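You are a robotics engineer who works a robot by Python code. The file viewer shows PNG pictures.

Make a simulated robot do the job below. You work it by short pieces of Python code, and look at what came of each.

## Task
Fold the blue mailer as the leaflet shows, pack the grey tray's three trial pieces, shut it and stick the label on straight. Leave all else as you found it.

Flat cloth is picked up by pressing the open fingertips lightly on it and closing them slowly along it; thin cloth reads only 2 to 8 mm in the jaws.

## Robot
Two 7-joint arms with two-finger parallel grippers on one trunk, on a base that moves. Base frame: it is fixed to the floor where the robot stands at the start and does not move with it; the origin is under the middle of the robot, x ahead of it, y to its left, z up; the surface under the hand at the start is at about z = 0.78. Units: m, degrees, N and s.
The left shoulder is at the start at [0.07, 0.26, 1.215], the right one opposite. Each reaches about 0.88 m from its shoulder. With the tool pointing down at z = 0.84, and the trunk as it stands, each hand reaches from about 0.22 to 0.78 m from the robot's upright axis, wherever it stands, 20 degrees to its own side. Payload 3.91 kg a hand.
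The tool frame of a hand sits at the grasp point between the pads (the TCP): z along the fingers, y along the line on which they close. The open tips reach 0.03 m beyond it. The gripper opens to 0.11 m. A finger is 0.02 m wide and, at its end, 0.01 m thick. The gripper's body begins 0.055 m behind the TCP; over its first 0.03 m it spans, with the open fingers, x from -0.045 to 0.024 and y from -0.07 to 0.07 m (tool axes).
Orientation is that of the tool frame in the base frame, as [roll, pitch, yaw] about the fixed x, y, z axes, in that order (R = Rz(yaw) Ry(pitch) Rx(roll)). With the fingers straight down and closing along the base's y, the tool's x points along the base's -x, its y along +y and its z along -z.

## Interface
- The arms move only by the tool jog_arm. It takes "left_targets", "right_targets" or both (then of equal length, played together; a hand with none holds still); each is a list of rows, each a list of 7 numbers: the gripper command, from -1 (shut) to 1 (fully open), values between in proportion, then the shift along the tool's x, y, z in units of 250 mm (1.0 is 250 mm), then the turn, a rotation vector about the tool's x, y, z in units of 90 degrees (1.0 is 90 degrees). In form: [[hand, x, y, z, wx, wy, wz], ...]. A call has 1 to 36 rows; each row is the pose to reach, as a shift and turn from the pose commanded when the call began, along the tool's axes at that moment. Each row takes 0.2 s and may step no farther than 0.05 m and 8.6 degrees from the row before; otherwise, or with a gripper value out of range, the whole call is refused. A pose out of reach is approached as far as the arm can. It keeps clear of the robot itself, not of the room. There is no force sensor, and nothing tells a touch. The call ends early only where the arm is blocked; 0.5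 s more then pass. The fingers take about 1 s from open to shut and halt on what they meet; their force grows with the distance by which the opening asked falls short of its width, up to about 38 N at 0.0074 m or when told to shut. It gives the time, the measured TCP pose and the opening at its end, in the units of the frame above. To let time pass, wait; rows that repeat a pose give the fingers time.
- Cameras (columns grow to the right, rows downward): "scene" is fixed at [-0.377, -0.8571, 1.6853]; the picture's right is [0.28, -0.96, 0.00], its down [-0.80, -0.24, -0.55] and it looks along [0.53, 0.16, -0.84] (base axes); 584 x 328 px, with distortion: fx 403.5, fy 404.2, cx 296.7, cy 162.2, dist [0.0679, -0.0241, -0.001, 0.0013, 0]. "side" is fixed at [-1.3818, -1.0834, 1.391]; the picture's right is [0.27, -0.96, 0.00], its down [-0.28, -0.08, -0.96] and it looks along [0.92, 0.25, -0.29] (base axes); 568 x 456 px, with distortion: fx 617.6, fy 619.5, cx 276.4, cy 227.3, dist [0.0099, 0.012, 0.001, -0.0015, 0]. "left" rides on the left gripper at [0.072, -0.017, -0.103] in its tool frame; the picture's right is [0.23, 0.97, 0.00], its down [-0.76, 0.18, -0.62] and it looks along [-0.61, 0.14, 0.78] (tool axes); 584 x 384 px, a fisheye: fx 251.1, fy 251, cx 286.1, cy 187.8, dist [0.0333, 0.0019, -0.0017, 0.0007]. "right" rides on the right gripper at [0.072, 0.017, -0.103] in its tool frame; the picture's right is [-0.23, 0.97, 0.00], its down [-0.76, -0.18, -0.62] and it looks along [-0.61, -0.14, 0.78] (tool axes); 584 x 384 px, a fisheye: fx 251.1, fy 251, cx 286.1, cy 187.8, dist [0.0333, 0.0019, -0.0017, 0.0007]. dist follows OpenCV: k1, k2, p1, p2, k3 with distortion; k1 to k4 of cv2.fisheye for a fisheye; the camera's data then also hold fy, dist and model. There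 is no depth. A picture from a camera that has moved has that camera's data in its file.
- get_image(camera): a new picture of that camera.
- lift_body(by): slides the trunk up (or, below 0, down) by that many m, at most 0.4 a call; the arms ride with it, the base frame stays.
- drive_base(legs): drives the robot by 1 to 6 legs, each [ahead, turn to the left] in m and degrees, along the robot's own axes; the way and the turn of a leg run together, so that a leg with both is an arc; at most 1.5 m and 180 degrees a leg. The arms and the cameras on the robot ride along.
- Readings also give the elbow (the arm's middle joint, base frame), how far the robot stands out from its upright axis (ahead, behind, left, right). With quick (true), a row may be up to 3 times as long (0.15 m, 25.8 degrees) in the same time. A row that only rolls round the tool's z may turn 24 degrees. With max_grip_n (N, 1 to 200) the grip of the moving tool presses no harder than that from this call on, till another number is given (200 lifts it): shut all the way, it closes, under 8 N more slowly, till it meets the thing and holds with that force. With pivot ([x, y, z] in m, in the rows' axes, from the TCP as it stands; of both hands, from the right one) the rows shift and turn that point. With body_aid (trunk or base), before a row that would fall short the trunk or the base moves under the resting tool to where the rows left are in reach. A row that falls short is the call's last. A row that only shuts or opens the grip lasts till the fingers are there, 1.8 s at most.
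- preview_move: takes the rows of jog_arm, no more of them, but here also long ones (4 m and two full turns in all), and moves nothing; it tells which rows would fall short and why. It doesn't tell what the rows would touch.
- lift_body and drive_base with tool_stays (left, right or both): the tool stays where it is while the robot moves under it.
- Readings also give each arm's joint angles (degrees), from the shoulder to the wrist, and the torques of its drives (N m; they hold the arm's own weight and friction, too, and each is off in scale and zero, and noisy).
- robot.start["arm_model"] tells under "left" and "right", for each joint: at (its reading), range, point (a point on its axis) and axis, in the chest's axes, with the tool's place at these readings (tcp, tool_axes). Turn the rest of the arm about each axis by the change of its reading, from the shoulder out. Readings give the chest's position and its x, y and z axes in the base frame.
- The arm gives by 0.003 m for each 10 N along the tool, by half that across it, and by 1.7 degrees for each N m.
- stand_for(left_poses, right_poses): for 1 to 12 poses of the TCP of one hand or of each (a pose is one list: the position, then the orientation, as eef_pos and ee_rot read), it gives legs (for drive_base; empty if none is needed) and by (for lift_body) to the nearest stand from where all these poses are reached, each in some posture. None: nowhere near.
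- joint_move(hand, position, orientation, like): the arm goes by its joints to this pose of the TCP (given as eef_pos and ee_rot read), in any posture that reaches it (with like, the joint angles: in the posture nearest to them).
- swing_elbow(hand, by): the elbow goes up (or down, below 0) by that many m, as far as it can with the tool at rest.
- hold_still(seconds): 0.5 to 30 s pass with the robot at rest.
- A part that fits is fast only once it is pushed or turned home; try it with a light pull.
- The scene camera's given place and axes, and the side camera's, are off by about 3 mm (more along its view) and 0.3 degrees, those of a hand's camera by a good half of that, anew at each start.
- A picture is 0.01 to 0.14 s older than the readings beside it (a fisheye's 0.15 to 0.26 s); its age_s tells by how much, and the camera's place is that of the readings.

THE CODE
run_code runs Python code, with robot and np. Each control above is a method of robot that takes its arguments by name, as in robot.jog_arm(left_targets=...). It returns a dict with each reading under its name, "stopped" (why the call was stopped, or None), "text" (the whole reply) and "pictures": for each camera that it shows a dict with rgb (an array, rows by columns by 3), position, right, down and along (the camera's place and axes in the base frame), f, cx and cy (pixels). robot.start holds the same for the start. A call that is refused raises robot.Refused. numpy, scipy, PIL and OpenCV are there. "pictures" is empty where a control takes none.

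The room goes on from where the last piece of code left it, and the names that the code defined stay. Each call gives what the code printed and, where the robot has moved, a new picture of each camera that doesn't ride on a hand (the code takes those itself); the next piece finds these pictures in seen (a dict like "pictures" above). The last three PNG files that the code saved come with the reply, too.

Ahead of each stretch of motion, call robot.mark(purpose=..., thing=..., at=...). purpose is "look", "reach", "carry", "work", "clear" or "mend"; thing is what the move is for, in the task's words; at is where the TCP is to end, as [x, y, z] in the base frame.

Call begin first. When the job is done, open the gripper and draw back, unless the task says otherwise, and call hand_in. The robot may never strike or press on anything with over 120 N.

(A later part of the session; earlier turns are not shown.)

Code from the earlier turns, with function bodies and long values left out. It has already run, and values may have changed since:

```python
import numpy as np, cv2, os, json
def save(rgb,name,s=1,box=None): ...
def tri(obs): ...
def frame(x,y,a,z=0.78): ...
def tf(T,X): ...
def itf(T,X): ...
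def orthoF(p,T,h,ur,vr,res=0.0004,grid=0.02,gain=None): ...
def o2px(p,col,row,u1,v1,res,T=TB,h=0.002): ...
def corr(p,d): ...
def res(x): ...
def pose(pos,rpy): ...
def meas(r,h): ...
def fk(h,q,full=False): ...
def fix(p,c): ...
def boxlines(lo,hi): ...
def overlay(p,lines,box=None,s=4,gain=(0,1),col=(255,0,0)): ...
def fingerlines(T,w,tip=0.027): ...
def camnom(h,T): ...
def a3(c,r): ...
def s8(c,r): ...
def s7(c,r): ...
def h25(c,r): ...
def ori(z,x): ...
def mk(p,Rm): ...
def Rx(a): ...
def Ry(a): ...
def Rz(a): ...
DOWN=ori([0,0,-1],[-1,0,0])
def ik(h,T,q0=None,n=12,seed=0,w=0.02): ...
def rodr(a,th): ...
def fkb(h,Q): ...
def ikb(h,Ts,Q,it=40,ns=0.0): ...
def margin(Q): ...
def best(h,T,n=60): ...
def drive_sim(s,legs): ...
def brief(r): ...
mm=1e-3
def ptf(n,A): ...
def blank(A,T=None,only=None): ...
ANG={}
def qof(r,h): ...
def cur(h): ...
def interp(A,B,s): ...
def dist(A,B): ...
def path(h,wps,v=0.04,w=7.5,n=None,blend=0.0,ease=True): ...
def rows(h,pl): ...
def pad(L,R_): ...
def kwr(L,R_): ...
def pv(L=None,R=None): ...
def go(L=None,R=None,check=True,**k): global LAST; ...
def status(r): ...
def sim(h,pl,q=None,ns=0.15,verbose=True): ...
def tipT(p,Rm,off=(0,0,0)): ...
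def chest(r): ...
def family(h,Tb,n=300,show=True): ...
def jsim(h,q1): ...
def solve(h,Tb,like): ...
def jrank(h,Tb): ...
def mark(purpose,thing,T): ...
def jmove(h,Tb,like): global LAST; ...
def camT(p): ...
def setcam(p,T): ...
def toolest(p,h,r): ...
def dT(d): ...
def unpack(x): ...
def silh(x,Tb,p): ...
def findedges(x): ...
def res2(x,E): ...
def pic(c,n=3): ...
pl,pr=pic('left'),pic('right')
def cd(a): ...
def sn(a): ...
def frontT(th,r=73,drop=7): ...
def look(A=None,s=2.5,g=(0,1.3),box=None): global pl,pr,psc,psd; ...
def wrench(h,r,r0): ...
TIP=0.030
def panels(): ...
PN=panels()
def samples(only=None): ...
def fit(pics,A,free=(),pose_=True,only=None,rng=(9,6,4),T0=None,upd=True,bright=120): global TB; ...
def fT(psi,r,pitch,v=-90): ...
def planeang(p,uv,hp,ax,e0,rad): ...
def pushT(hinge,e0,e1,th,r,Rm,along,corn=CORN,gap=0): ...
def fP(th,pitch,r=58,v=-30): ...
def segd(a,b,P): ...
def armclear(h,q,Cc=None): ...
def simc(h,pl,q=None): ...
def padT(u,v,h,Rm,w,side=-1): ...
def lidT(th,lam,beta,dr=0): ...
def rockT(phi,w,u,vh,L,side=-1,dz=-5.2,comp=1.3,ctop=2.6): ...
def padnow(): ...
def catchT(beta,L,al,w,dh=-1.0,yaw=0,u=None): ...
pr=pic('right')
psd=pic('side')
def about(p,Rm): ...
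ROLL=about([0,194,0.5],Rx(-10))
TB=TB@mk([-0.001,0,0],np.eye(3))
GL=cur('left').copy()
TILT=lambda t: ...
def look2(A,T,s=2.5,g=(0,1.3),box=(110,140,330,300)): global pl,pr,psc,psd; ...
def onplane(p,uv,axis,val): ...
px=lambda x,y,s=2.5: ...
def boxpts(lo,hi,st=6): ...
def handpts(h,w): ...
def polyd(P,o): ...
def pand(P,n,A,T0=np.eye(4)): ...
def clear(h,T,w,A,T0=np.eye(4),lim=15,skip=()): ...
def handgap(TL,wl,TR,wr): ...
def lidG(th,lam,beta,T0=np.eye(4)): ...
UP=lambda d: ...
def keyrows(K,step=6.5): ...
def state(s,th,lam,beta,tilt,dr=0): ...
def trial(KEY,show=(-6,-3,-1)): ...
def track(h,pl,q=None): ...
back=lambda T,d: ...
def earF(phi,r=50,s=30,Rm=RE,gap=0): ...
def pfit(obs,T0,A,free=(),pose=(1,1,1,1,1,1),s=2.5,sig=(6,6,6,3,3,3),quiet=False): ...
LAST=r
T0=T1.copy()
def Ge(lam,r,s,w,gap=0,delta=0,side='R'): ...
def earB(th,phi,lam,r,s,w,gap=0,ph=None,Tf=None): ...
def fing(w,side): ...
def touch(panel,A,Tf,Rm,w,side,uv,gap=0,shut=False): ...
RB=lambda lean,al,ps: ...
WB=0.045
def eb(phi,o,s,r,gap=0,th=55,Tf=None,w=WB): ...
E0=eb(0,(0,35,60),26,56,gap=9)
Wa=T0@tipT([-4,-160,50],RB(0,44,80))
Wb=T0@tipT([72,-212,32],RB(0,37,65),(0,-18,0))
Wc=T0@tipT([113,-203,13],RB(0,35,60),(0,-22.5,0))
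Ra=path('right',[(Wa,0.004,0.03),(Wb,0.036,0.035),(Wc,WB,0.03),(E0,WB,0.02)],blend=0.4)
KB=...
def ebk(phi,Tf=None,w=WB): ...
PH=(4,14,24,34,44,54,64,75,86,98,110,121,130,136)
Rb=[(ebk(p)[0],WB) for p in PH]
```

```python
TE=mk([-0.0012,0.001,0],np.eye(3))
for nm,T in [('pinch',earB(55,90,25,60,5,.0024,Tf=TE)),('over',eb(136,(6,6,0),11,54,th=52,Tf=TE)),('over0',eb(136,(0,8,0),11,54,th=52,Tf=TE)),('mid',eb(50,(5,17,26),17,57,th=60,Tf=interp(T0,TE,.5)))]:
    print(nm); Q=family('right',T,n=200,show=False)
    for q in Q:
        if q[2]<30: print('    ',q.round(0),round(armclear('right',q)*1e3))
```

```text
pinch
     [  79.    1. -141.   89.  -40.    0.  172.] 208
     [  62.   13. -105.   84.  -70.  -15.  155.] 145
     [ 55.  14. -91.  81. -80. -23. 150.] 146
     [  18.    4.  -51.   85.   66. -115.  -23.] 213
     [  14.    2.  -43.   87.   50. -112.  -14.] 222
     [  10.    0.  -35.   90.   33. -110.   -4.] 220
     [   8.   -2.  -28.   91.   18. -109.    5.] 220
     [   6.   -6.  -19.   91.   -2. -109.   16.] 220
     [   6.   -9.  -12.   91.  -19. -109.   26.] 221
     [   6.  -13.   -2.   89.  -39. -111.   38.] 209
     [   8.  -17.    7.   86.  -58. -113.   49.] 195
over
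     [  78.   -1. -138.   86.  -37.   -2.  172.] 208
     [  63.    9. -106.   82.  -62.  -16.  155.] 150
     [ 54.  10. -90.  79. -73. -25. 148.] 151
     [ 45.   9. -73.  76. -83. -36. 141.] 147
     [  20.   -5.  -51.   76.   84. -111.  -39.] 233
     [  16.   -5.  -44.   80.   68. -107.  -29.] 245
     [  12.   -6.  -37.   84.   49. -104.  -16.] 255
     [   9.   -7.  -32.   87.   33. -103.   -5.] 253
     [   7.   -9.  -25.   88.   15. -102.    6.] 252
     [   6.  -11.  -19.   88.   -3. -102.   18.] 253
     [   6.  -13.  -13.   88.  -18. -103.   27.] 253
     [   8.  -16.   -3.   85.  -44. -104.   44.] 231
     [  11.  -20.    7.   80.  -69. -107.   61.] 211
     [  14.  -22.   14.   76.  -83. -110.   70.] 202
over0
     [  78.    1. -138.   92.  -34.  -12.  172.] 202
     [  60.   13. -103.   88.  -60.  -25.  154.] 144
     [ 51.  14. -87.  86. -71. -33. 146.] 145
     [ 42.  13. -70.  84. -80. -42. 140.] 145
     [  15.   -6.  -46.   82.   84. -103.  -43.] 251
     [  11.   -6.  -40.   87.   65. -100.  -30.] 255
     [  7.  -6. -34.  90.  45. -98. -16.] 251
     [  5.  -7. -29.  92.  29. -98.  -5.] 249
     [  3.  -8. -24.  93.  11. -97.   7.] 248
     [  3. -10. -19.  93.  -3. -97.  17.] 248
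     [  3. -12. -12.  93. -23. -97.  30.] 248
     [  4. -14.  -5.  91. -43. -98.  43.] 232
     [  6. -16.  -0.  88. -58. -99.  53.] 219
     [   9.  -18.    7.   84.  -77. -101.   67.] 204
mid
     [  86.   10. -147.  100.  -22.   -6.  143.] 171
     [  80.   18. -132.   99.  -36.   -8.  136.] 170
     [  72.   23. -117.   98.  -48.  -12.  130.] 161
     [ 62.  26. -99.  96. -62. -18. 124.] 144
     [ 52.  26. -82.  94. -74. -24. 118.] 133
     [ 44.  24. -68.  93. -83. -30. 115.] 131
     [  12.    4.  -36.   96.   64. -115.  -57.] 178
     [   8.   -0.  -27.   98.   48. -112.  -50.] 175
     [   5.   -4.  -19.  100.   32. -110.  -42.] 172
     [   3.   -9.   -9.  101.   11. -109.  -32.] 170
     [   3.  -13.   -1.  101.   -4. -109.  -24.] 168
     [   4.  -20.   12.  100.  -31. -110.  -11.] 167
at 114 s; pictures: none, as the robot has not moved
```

```python
DEV=np.linalg.inv(ROLL)@T0
def floorT(s):
    return about([0,194,0.5],Rx(-10*s))@interp(TE,DEV,s)
def leftT(s,tilt): return UP((1-s)*max(0,12*sn(tilt)-3.0))@about([0,194,0.5],Rx(-10*s))@TILT(tilt)@GL
KB=np.array([[0,0,35,60,26,56,55],[25,2,28,45,22,56,58],[50,4,20,30,17,57,60],[72,6,13,16,14,58,58],[92,6,8,6,12,58,55],[115,4,7,2,11,56,53],[137,2,7,0,11,54,52]],float)
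PH=np.array([4,14,24,34,44,54,64,75,86,98,110,121,130,136.]); SS=np.interp(PH,[14,110],[1,0]); TL=np.interp(PH,[14,110],[13,4])
Rb=[(ebk(p,floorT(s))[0],WB) for p,s in zip(PH,SS)]; Lb=[(leftT(s,t),0.0) for s,t in zip(SS,TL)]
Rc=[(eb(p,o,s,r,th=55,Tf=TE),WB) for p,o,s,r in[(126,(4,6,0),11,55),(110,(7,3,0),9,57),(96,(9.5,0.5,0),6,59)]]
Rd=[(earB(55,90,25,60,5,w,Tf=TE),w) for w in (0.03,0.015,0.0024)]
Re=[(earB(th,90,25,60,5,0.0024,Tf=TE),0.0) for th in (58,64,70,76,82,87,90)]
La=[(cur('left'),0.0)]*len(Ra)
pv(La+Lb,Ra+Rb); track('right',Ra+Rb); track('left',Lb)
allR=Ra+Rb+Rc+Rd+Re; print(len(allR)); pv(La+Lb,allR); track('right',allR)
for p,s,(T,w),(Tl,_),t in zip(PH,SS,Rb,Lb,TL): print(p,clear('right',T,w,dict(ANG,F=90-t,eBR=p,B=ebk(p)[1]),floorT(s),lim=12),handgap(Tl,0,T,w))
```

```text
preview: every row is in reach
right end q [ 49.  12. -82.  83. -75. -34. 145.] min margin 0 max err 0.0 leaflet min 32 at 6
left end q [-13.   4. -40. 106.  10. -83. -54.] min margin 25 max err 0.0 leaflet min 426 at 10
36
preview: every row is in reach
right end q [  47.   22. -108.  102.  -37.  -67.  137.] min margin 0 max err 0.0 leaflet min 32 at 6
4.0 f-/eBR:-0 202
14.0 f-/eBR:0.6 191
24.0 f-/eBR:0.6 179
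34.0 f-/eBR:0.1 167
44.0 f-/eBR:0.1 155
54.0 f-/eBR:-0 143
64.0 f-/eBR:0 129
75.0 f-/eBR:-0 116
86.0 f-/eBR:-0 102
98.0 f-/eBR:-0 90
110.0 f-/eBR:0 81
121.0 f-/eBR:-0 75
130.0 f-/eBR:-0 67
136.0 f-/eBR:-0 61
at 114 s; pictures: scene, side
```

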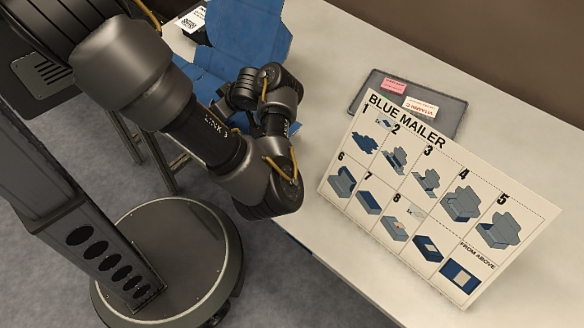

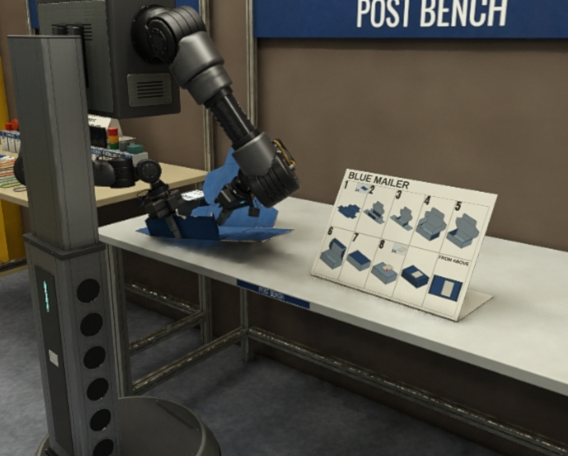

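```python
mark('reach','mailer back right ear',E0)
r=go(None,Ra)
look2(ANG,TB@T0,box=(110,100,330,300))
```

```text
preview: every row is in reach
t 116.5 stopped None chest z 1.3901
  !! ["right joints allow a turn about the tool's z of: [120.0, -250.0]"]
  left cmd [-85.6  58.5  56.8] err [-0.6  1.3 -0.7] fk [1.4 0.8 1. ] rot [ 0.4 -0.3 -0. ] w 0.0026
     q [-24.   2. -30. 114.   1. -70. -59.] tq [-0.66, -3.36, -1.31, 7.89, -0.33, 0.39, 0.03]
  right cmd [  91.5 -167.4  103.6] err [ 0.5 -1.   0.2] fk [0.2 0.6 0.9] rot [ 0.1 -0.1 -0. ] w 0.0448
     q [ 42.  31. -61.  86. -69. -19.  59.] tq [17.57, 4.05, 8.28, 3.25, 0.73, 0.24, -0.22]
at 117 s; pictures: scene, side, a.png, b.png, c.png
```

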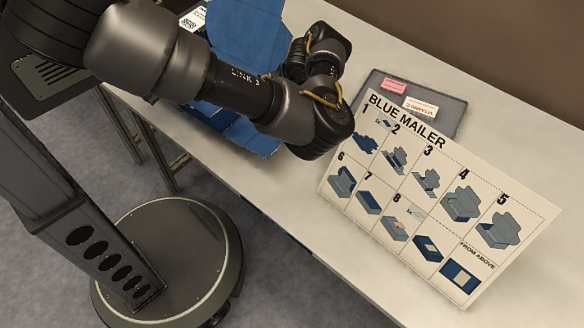

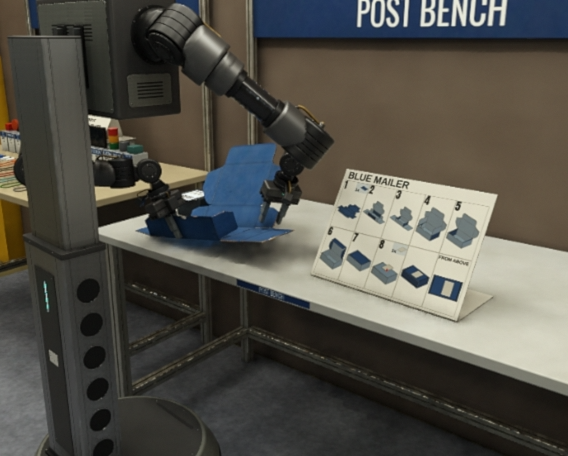

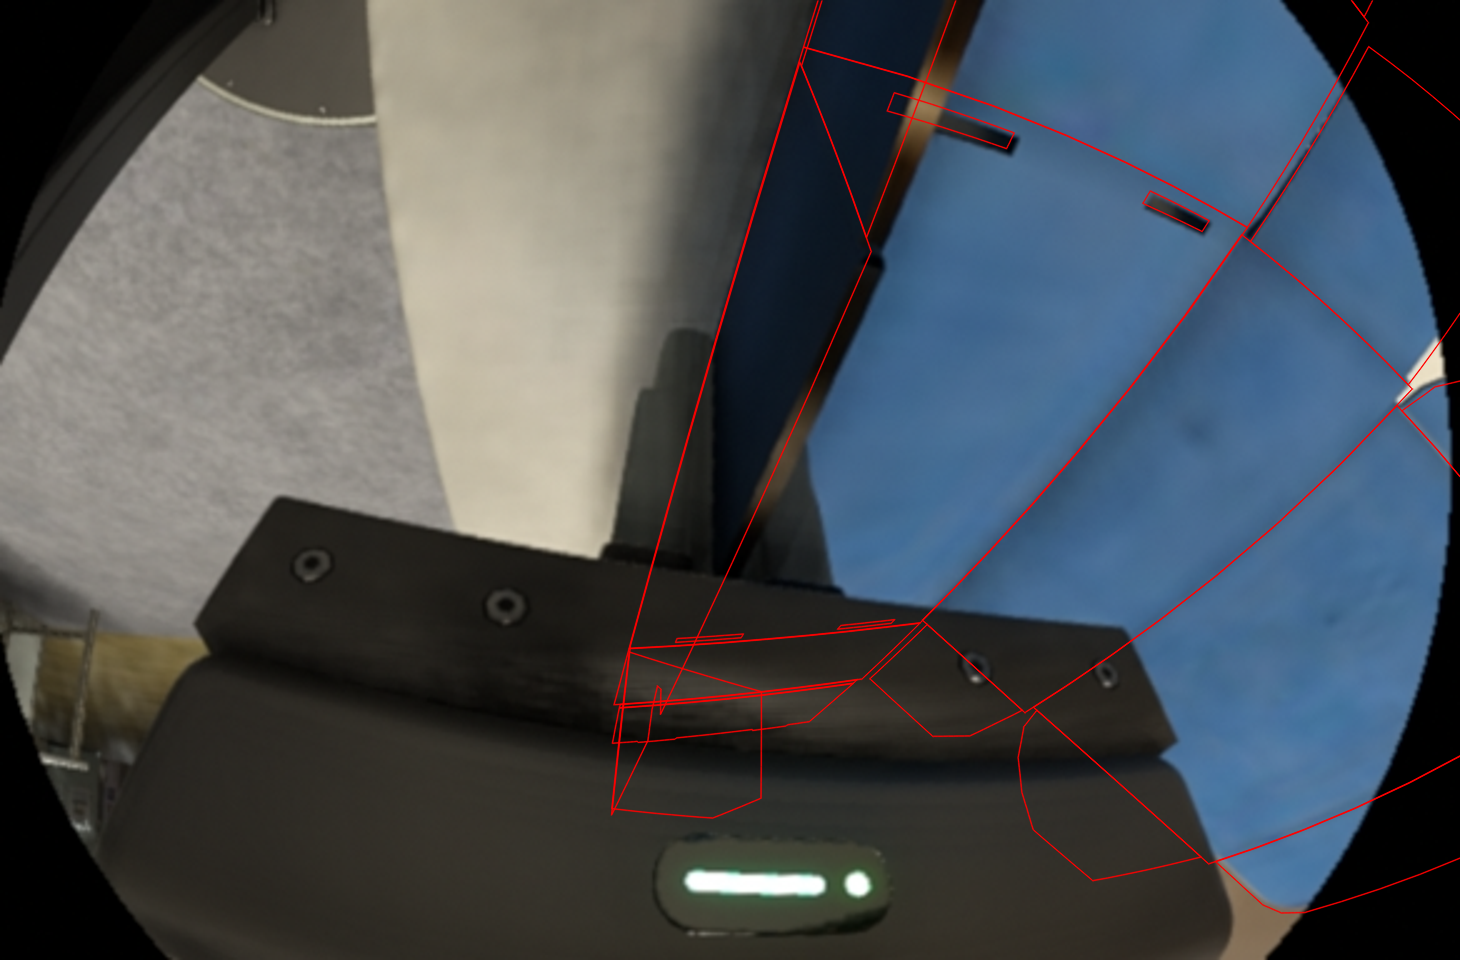

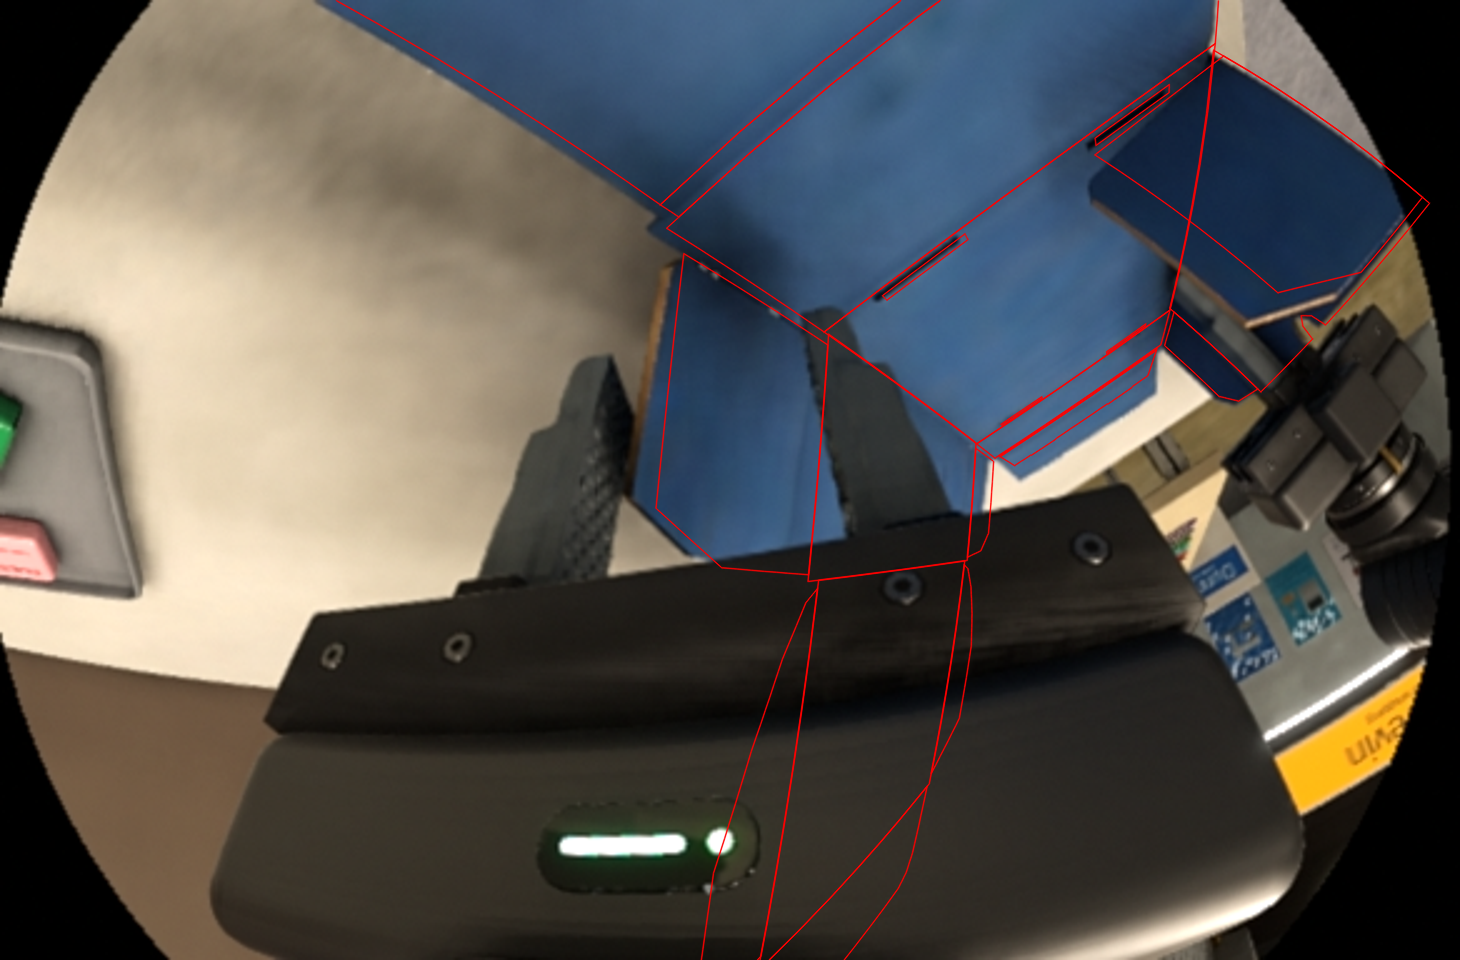

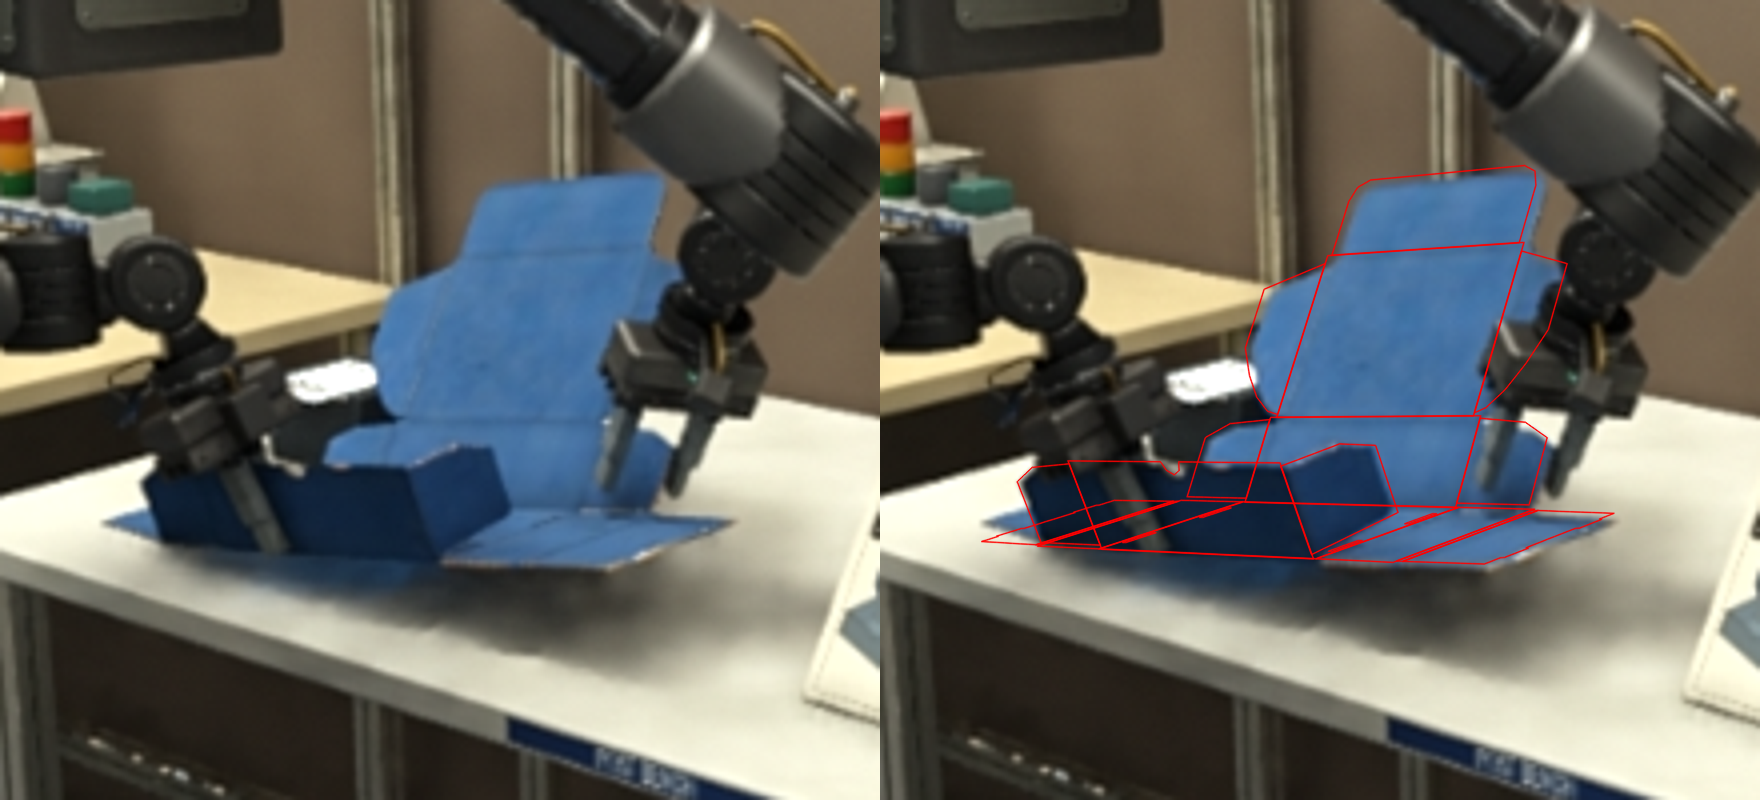

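```python
obs=[(pr,'base',(-40.5,-114),(1128,118)),(pr,'base',(40.5,-114),(918,268)),(pr,'F',(-76.5,-118,0.3),(1214,55)),(pr,'oR',(76.5,-196),(649,229)),
(pr,'eBR',(82,-189.7),(675,265)),(pr,'eBR',(133.5,-189.7),(634,492)),(pr,'eFR',(-82,-189.7,0.3),(1092,200)),(pr,'eFR',(-133.5,-189.7,0.3),(1246,325)),(pr,'base',(76.5,117),(975,443)),
(pl,'base',(40.5,114),(1178,216)),(pl,'base',(-25,114),(1017,147)),(pl,'base',(76.5,117),(1250,238)),(pl,'F',(-152,117),(884,263)),
(psd,'lid',(299.5,-107),(648,246),4,(110,100)),(psd,'lid',(299.5,107),(458,258),4,(110,100)),(psd,'B',(151.5,113),(393,417),4,(110,100)),(psd,'eFR',(-133.5,-189.7,0.3),(489,447),4,(110,100)),(psd,'eFR',(-82,-189.7,0.3),(510,510),4,(110,100))]
T1,A1=pfit(obs,T0,dict(ANG,eFR=78,oR=-1),('B','lid','eFR','oR'))
save(overlay(pr,blank(A1,TB@T1),None,2.5,(0,1.3)),'b.png')
print((np.linalg.inv(ROLL)@T1)[:3,3]*1e3)
```

```text
shift [ 1.5 -0.   0. ] rot [ 0.3 -0.   0.1] sd [0.4 0.6 0.4 0.2 0.2 0.1] {'B': (51.3, 1.0), 'lid': (1.6, 2.0), 'eFR': (82.5, 1.0), 'oR': (-0.9, 1.1)}
res px [1.  0.7 4.5 3.  0.6 5.6 1.6 0.9 0.8 1.7 1.4 1.9 0.6 0.3 0.4 1.3 1.2 0.9]
[-0.28974967  1.35224285 -0.6123008 ]
at 117 s; pictures: b.png
```

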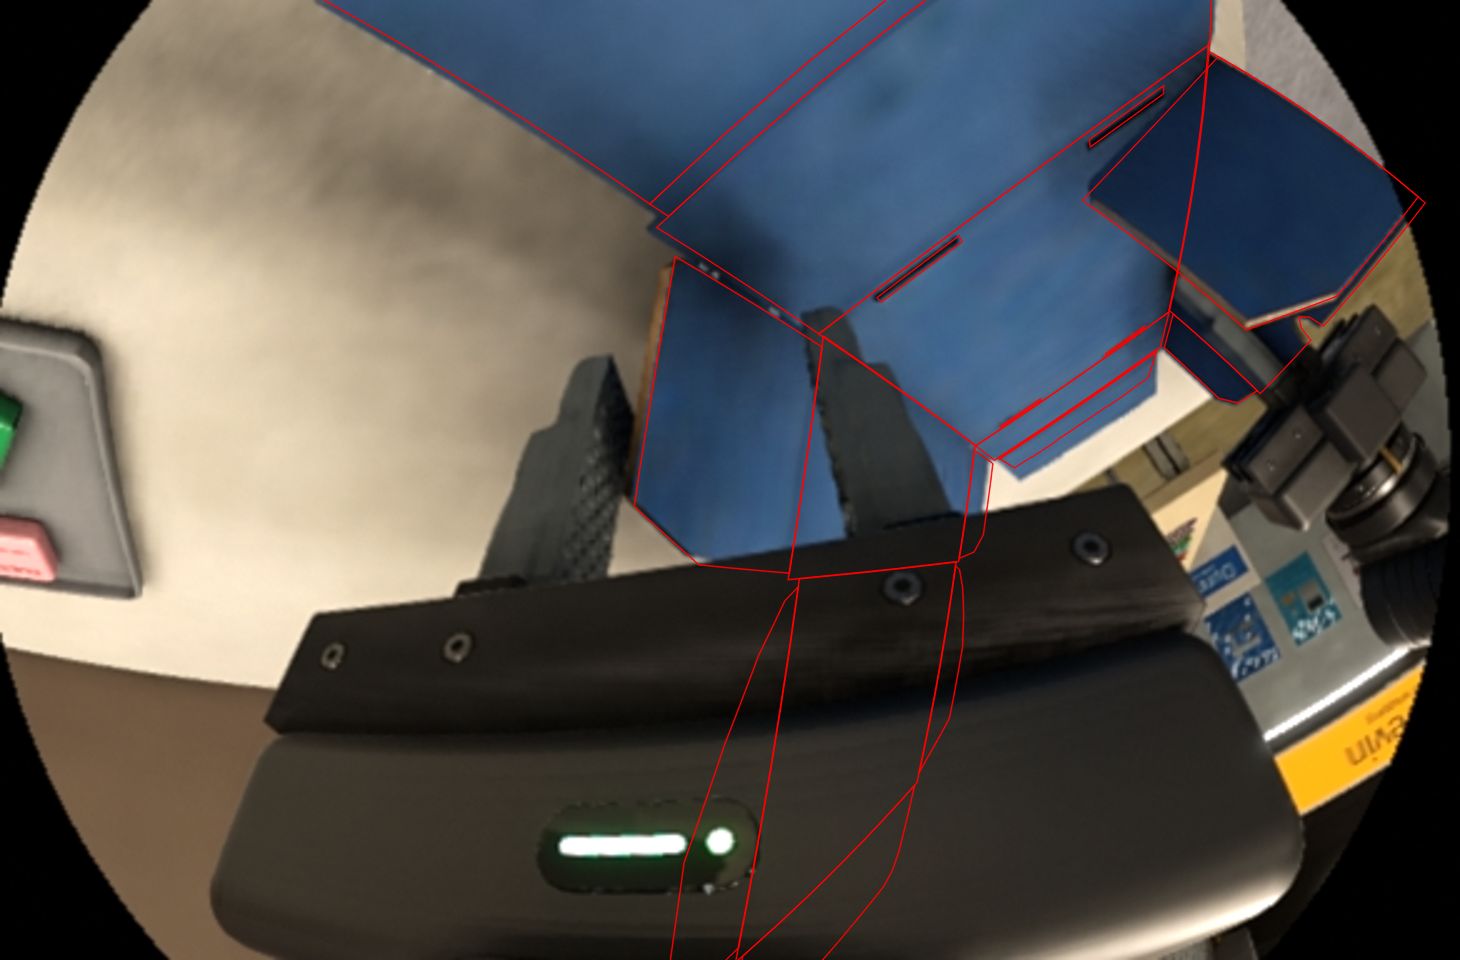

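```python
T0=T1.copy(); ANG.update(B=51.5,lid=1,eFR=82.5,oR=-1)
for n,sg in(('eFL',(-1,1)),('eFR',(-1,-1)),('eBL',(1,1)),('eBR',(1,-1))): PN[n][1][1,0]=sg[0]*0.0818
DEV=np.linalg.inv(ROLL)@T0; TE=mk([-0.0005,0.001,0],np.eye(3))
for ph,lam,r_,s_ in[(102,27,59,5.2),(100,27,58,5.2),(98,28,57,5.4)]:
    Tp=earB(52,ph,lam,r_,s_,.0024,Tf=TE); Tfin=earB(90,ph,lam,r_,s_,.0024,Tf=TE)
    print(ph,lam,clear('right',Tfin,.0024,dict(ANG,F=90,B=90,eBR=ph,oR=0),TE,lim=13),'gap',handgap(GL,0,Tfin,0))
    print('  pinch',[q.round(0).astype(int).tolist() for q in family('right',Tp,n=200,show=False) if q[2]<-60])
    print('  final',[q.round(0).astype(int).tolist() for q in family('right',Tfin,n=100,show=False) if q[2]<-70])
```

```text
102 27 f+/table:2.9 f+/base:0.2 f+/eBR:-0 f-/table:2.9 f-/base:0.2 f-/eFR:9.7 f-/eBR:-0 f-/oR:5.6 body/eFR:0.2 cam/F:4.4 gap 48
  pinch [[81, -8, -147, 84, -40, 7, -171], [68, 4, -117, 79, -67, -7, 172], [58, 7, -97, 75, -82, -20, 164]]
  final [[67, -9, -147, 97, -54, -53, -149], [56, 7, -122, 96, -61, -64, -172], [44, 16, -102, 97, -56, -74, 162], [36, 20, -93, 99, -43, -77, 141], [32, 22, -90, 100, -30, -79, 125], [29, 23, -89, 100, -16, -80, 110], [23, 23, -88, 100, 16, -80, 78], [18, 20, -85, 99, 39, -78, 53], [12, 17, -78, 97, 53, -75, 33], [6, 13, -70, 97, 59, -71, 18]]
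100 27 f+/table:2.9 f+/base:0.2 f+/eBR:-0 f-/table:2.9 f-/base:0.2 f-/eFR:7 f-/eBR:-0 f-/oR:3.3 body/eFR:1.7 cam/F:5.1 gap 55
  pinch [[71, 3, -122, 81, -62, -5, 172], [58, 8, -96, 75, -81, -20, 161]]
  final [[68, -8, -147, 98, -52, -54, -153], [59, 6, -127, 97, -57, -63, -172], [45, 17, -105, 98, -53, -72, 159], [39, 20, -97, 99, -43, -76, 141], [33, 23, -91, 100, -25, -78, 120], [28, 24, -89, 101, -7, -79, 100], [24, 24, -88, 101, 10, -79, 82], [17, 21, -83, 100, 35, -77, 53], [11, 18, -77, 98, 48, -74, 34]]
98 28 f+/table:2.9 f+/base:0.2 f+/eBR:-0 f+/oR:12.3 f-/table:2.9 f-/base:0.2 f-/eFR:4.3 f-/eBR:-0 f-/oR:0.9 body/eFR:-0.2 cam/F:5.9 gap 62
  pinch [[72, 4, -125, 83, -59, -5, 172], [58, 9, -96, 77, -80, -21, 160]]
  final [[67, -7, -147, 99, -51, -56, -156], [61, 4, -132, 98, -54, -63, -172], [49, 16, -111, 99, -49, -71, 160], [42, 21, -102, 100, -39, -75, 141], [36, 23, -97, 101, -25, -76, 123], [28, 25, -92, 101, 4, -77, 89], [22, 24, -88, 101, 24, -77, 67], [15, 21, -82, 100, 40, -74, 45], [9, 18, -75, 99, 48, -72, 31]]
at 117 s; pictures: none, as the robot has not moved
```

```python
KB=np.array([[0,0,35,60,26,56,52],[25,2,28,45,23,56,55],[50,4,20,30,18,57,57],[72,6,13,16,15,58,55],[92,6,8,6,14,58,52],[115,4,7,2,13,56,50],[138,2,7,0,13,54,49]],float)
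PH=np.array([4,14,24,34,44,54,64,75,86,98,110,121,130,137.]); SS=np.interp(PH,[14,110],[1,0]); TL=np.interp(PH,[14,110],[13,3])
Rb=[(ebk(p,floorT(s))[0],WB) for p,s in zip(PH,SS)]; Lb=[(leftT(s,t),0.0) for s,t in zip(SS,TL)]
track('right',Rb)
for p,s,(T,w),(Tl,_),t in list(zip(PH,SS,Rb,Lb,TL))[::2]: print(p,clear('right',T,w,dict(ANG,F=90-t,eBR=p,B=ebk(p)[1]),floorT(s),lim=10),handgap(Tl,0,T,w))
mark('work','mailer back right ear: fold in',Rb[-1][0])
r=go(Lb,Rb)
ANG.update(F=87,oR=0)
look2(dict(ANG,eBR=135,B=49),TB@TE,box=(110,100,330,300))
```

```text
right end q [ 50.  12. -83.  82. -75. -33. 145.] min margin 1 max err 0.0 leaflet min 59 at 0
4.0 f-/eBR:0.1 205
24.0 f-/eBR:0 182
44.0 f-/eBR:0.1 157
64.0 f-/eBR:-0 130
86.0 f-/eBR:-0 104
110.0 f-/eBR:-0 83
130.0 f-/eBR:0 68
preview: every row is in reach
t 119.7 stopped None chest z 1.3901
  !! ["left joints allow a turn about the tool's z of: [280.0, -130.0]", "right joints allow a turn about the tool's z of: [30.0, -350.0]"]
  left cmd [-80.3  50.7  33.6] err [-0.3 -0.2  0.4] fk [0.9 0.2 0.8] rot [-0.1 -0.2  0.1] w 0.0026
     q [-14.   3. -39. 106.   9. -84. -55.] tq [1.2, -4.3, -0.58, 7.12, -0.49, 0.2, -0.37]
  right cmd [ 53.6 -63.   72.3] err [-0.1 -0.5 -0.3] fk [0.7 0.3 0.9] rot [-0.3  0.   0. ] w 0.0447
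     q [ 56.  12. -94.  84. -68. -26. 150.] tq [18.68, -1.64, 8.33, 2.74, 0.69, -0.23, -0.18]
at 120 s; pictures: scene, side, a.png, b.png, c.png
```

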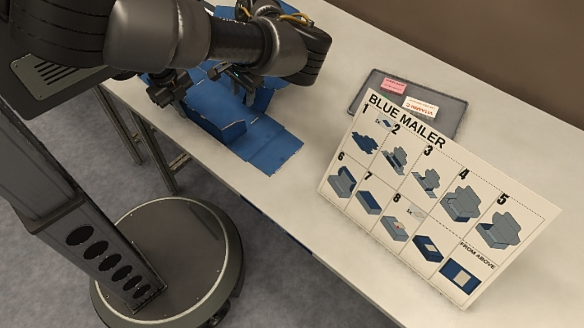

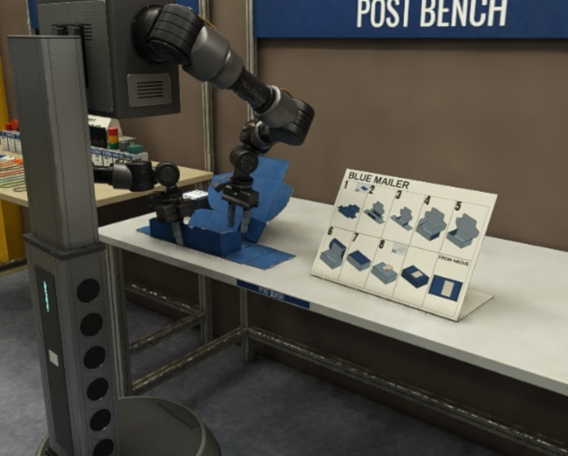

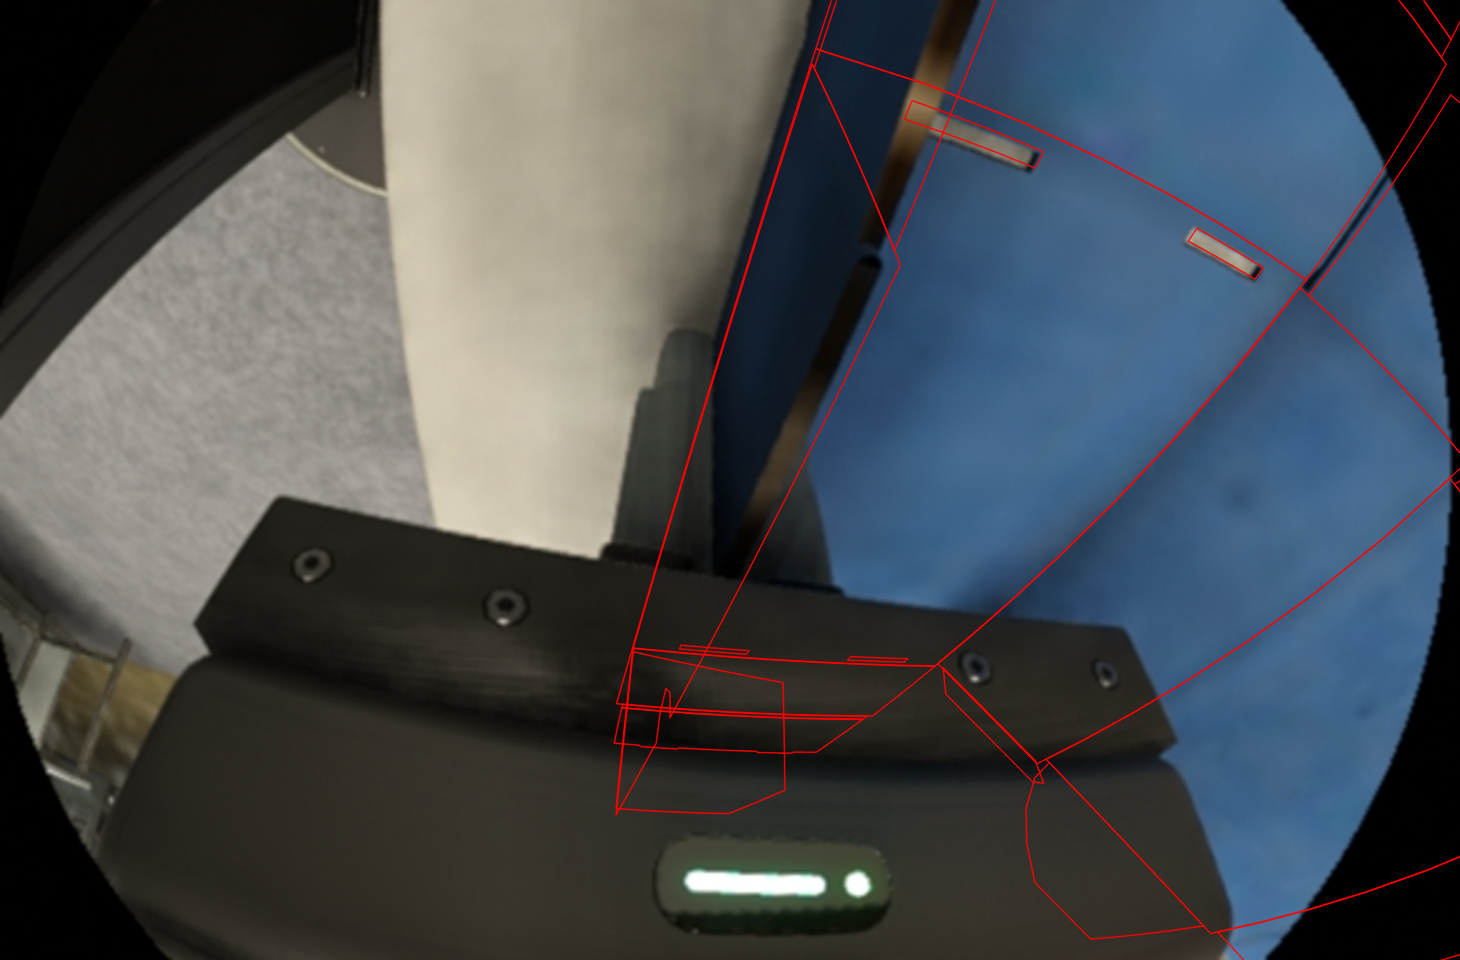

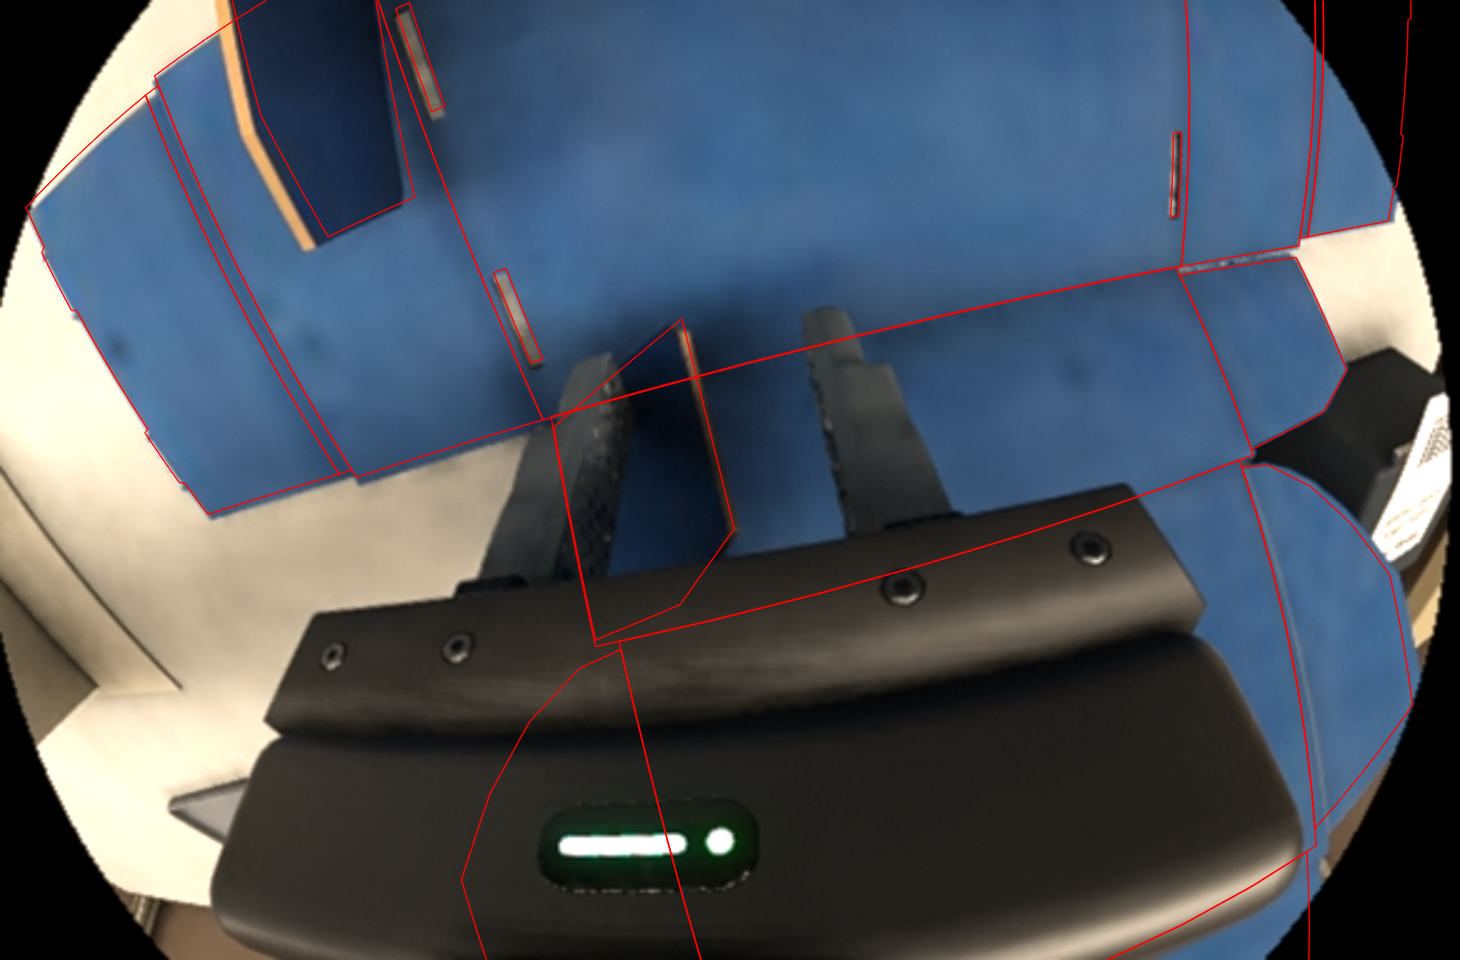

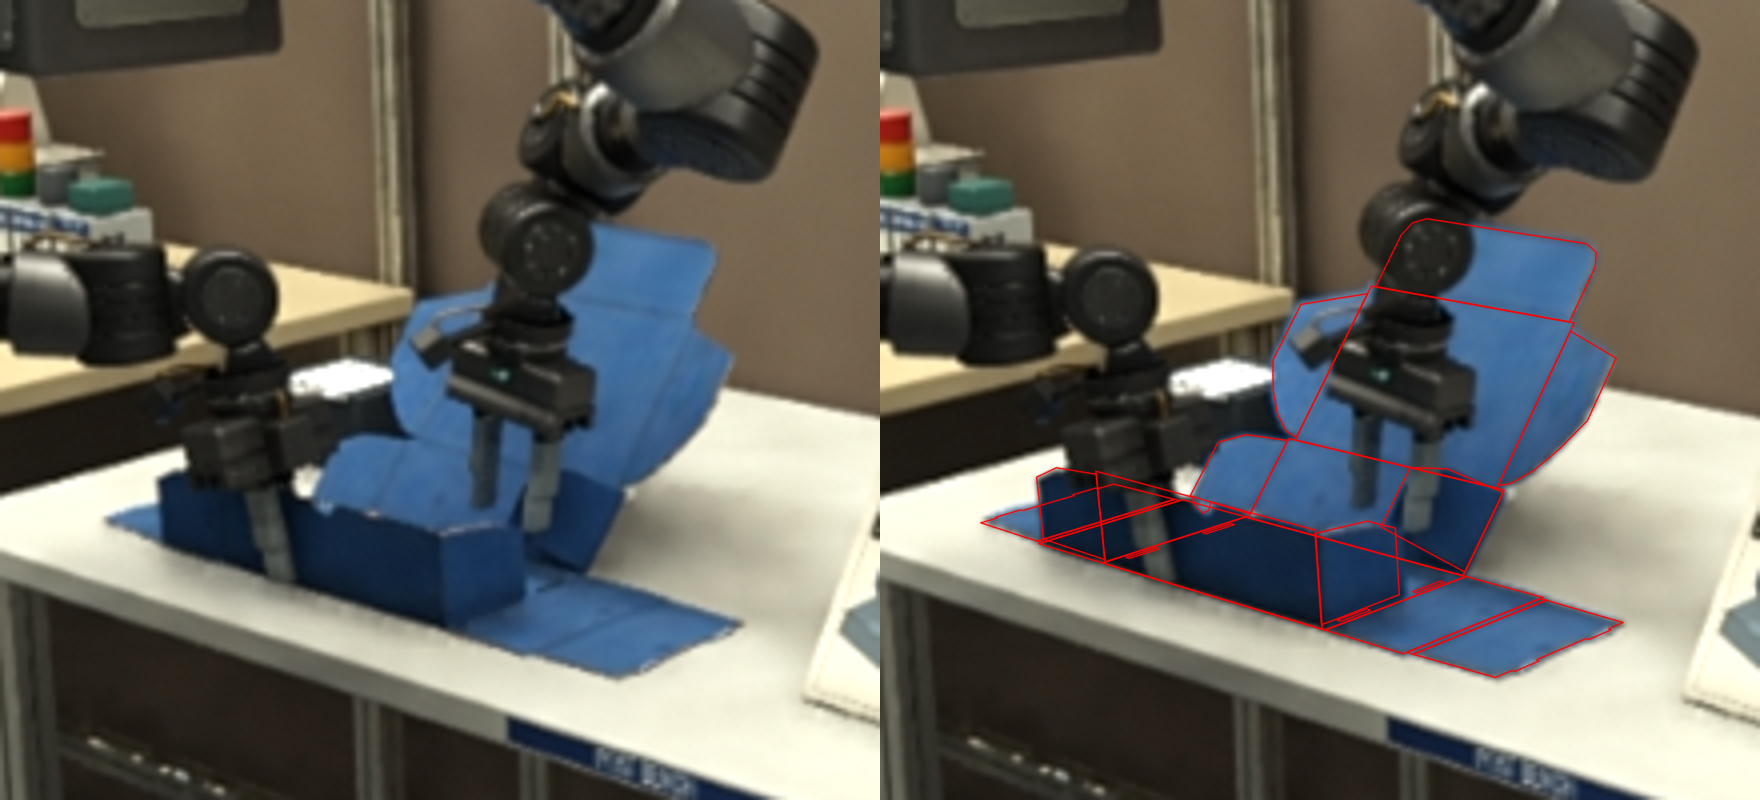

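```python
PIN=lambda th,ph,w=0.0024,gap=0,Tf=None:earB(th,ph,27,58,5.2,w,gap,Tf=TE if Tf is None else Tf)
Tp=PIN(52,82,0.034,17)
R_=path('right',[(eb(112,(7,5,3),11,56,th=51,Tf=TE),0.042,0.015),(Tp,0.034,0.015)],blend=0.3)
print(len(R_)); track('right',R_); print(clear('right',Tp,.034,dict(ANG,eBR=82,B=52),TE,lim=16))
mark('reach','mailer back right ear',Tp)
r=go(None,R_)
look2(dict(ANG,eBR=80,B=52),TB@TE,box=(110,100,330,300))
```

```text
6
right end q [ 58.  16. -97.  82. -73. -16. 141.] min margin 11 max err 0.0 leaflet min 142 at 5
f+/eBR:14.6
preview: every row is in reach
t 121.5 stopped None chest z 1.3888
  !! ["right joints allow a turn about the tool's z of: [30.0, -330.0]"]
  left cmd [-80.3  50.7  33.6] err [-0.4 -0.4  0.4] fk [0.6 1.1 0.5] rot [-0.  -0.2 -0.1] w 0.0026
     q [-14.   3. -39. 106.   9. -84. -55.] tq [2.47, -3.08, -1.31, 7.02, -0.14, -0.05, -0.05]
  right cmd [  40.  -127.8   70.9] err [ 0.5 -0.2  1.2] fk [0.1 1.4 0.3] rot [ 0.  -0.4 -0.2] w 0.0347
     q [ 58.  16. -96.  82. -73. -17. 141.] tq [18.8, 0.29, 8.0, 1.85, 0.24, -0.08, -0.18]
at 122 s; pictures: scene, side, a.png, b.png, c.png
```

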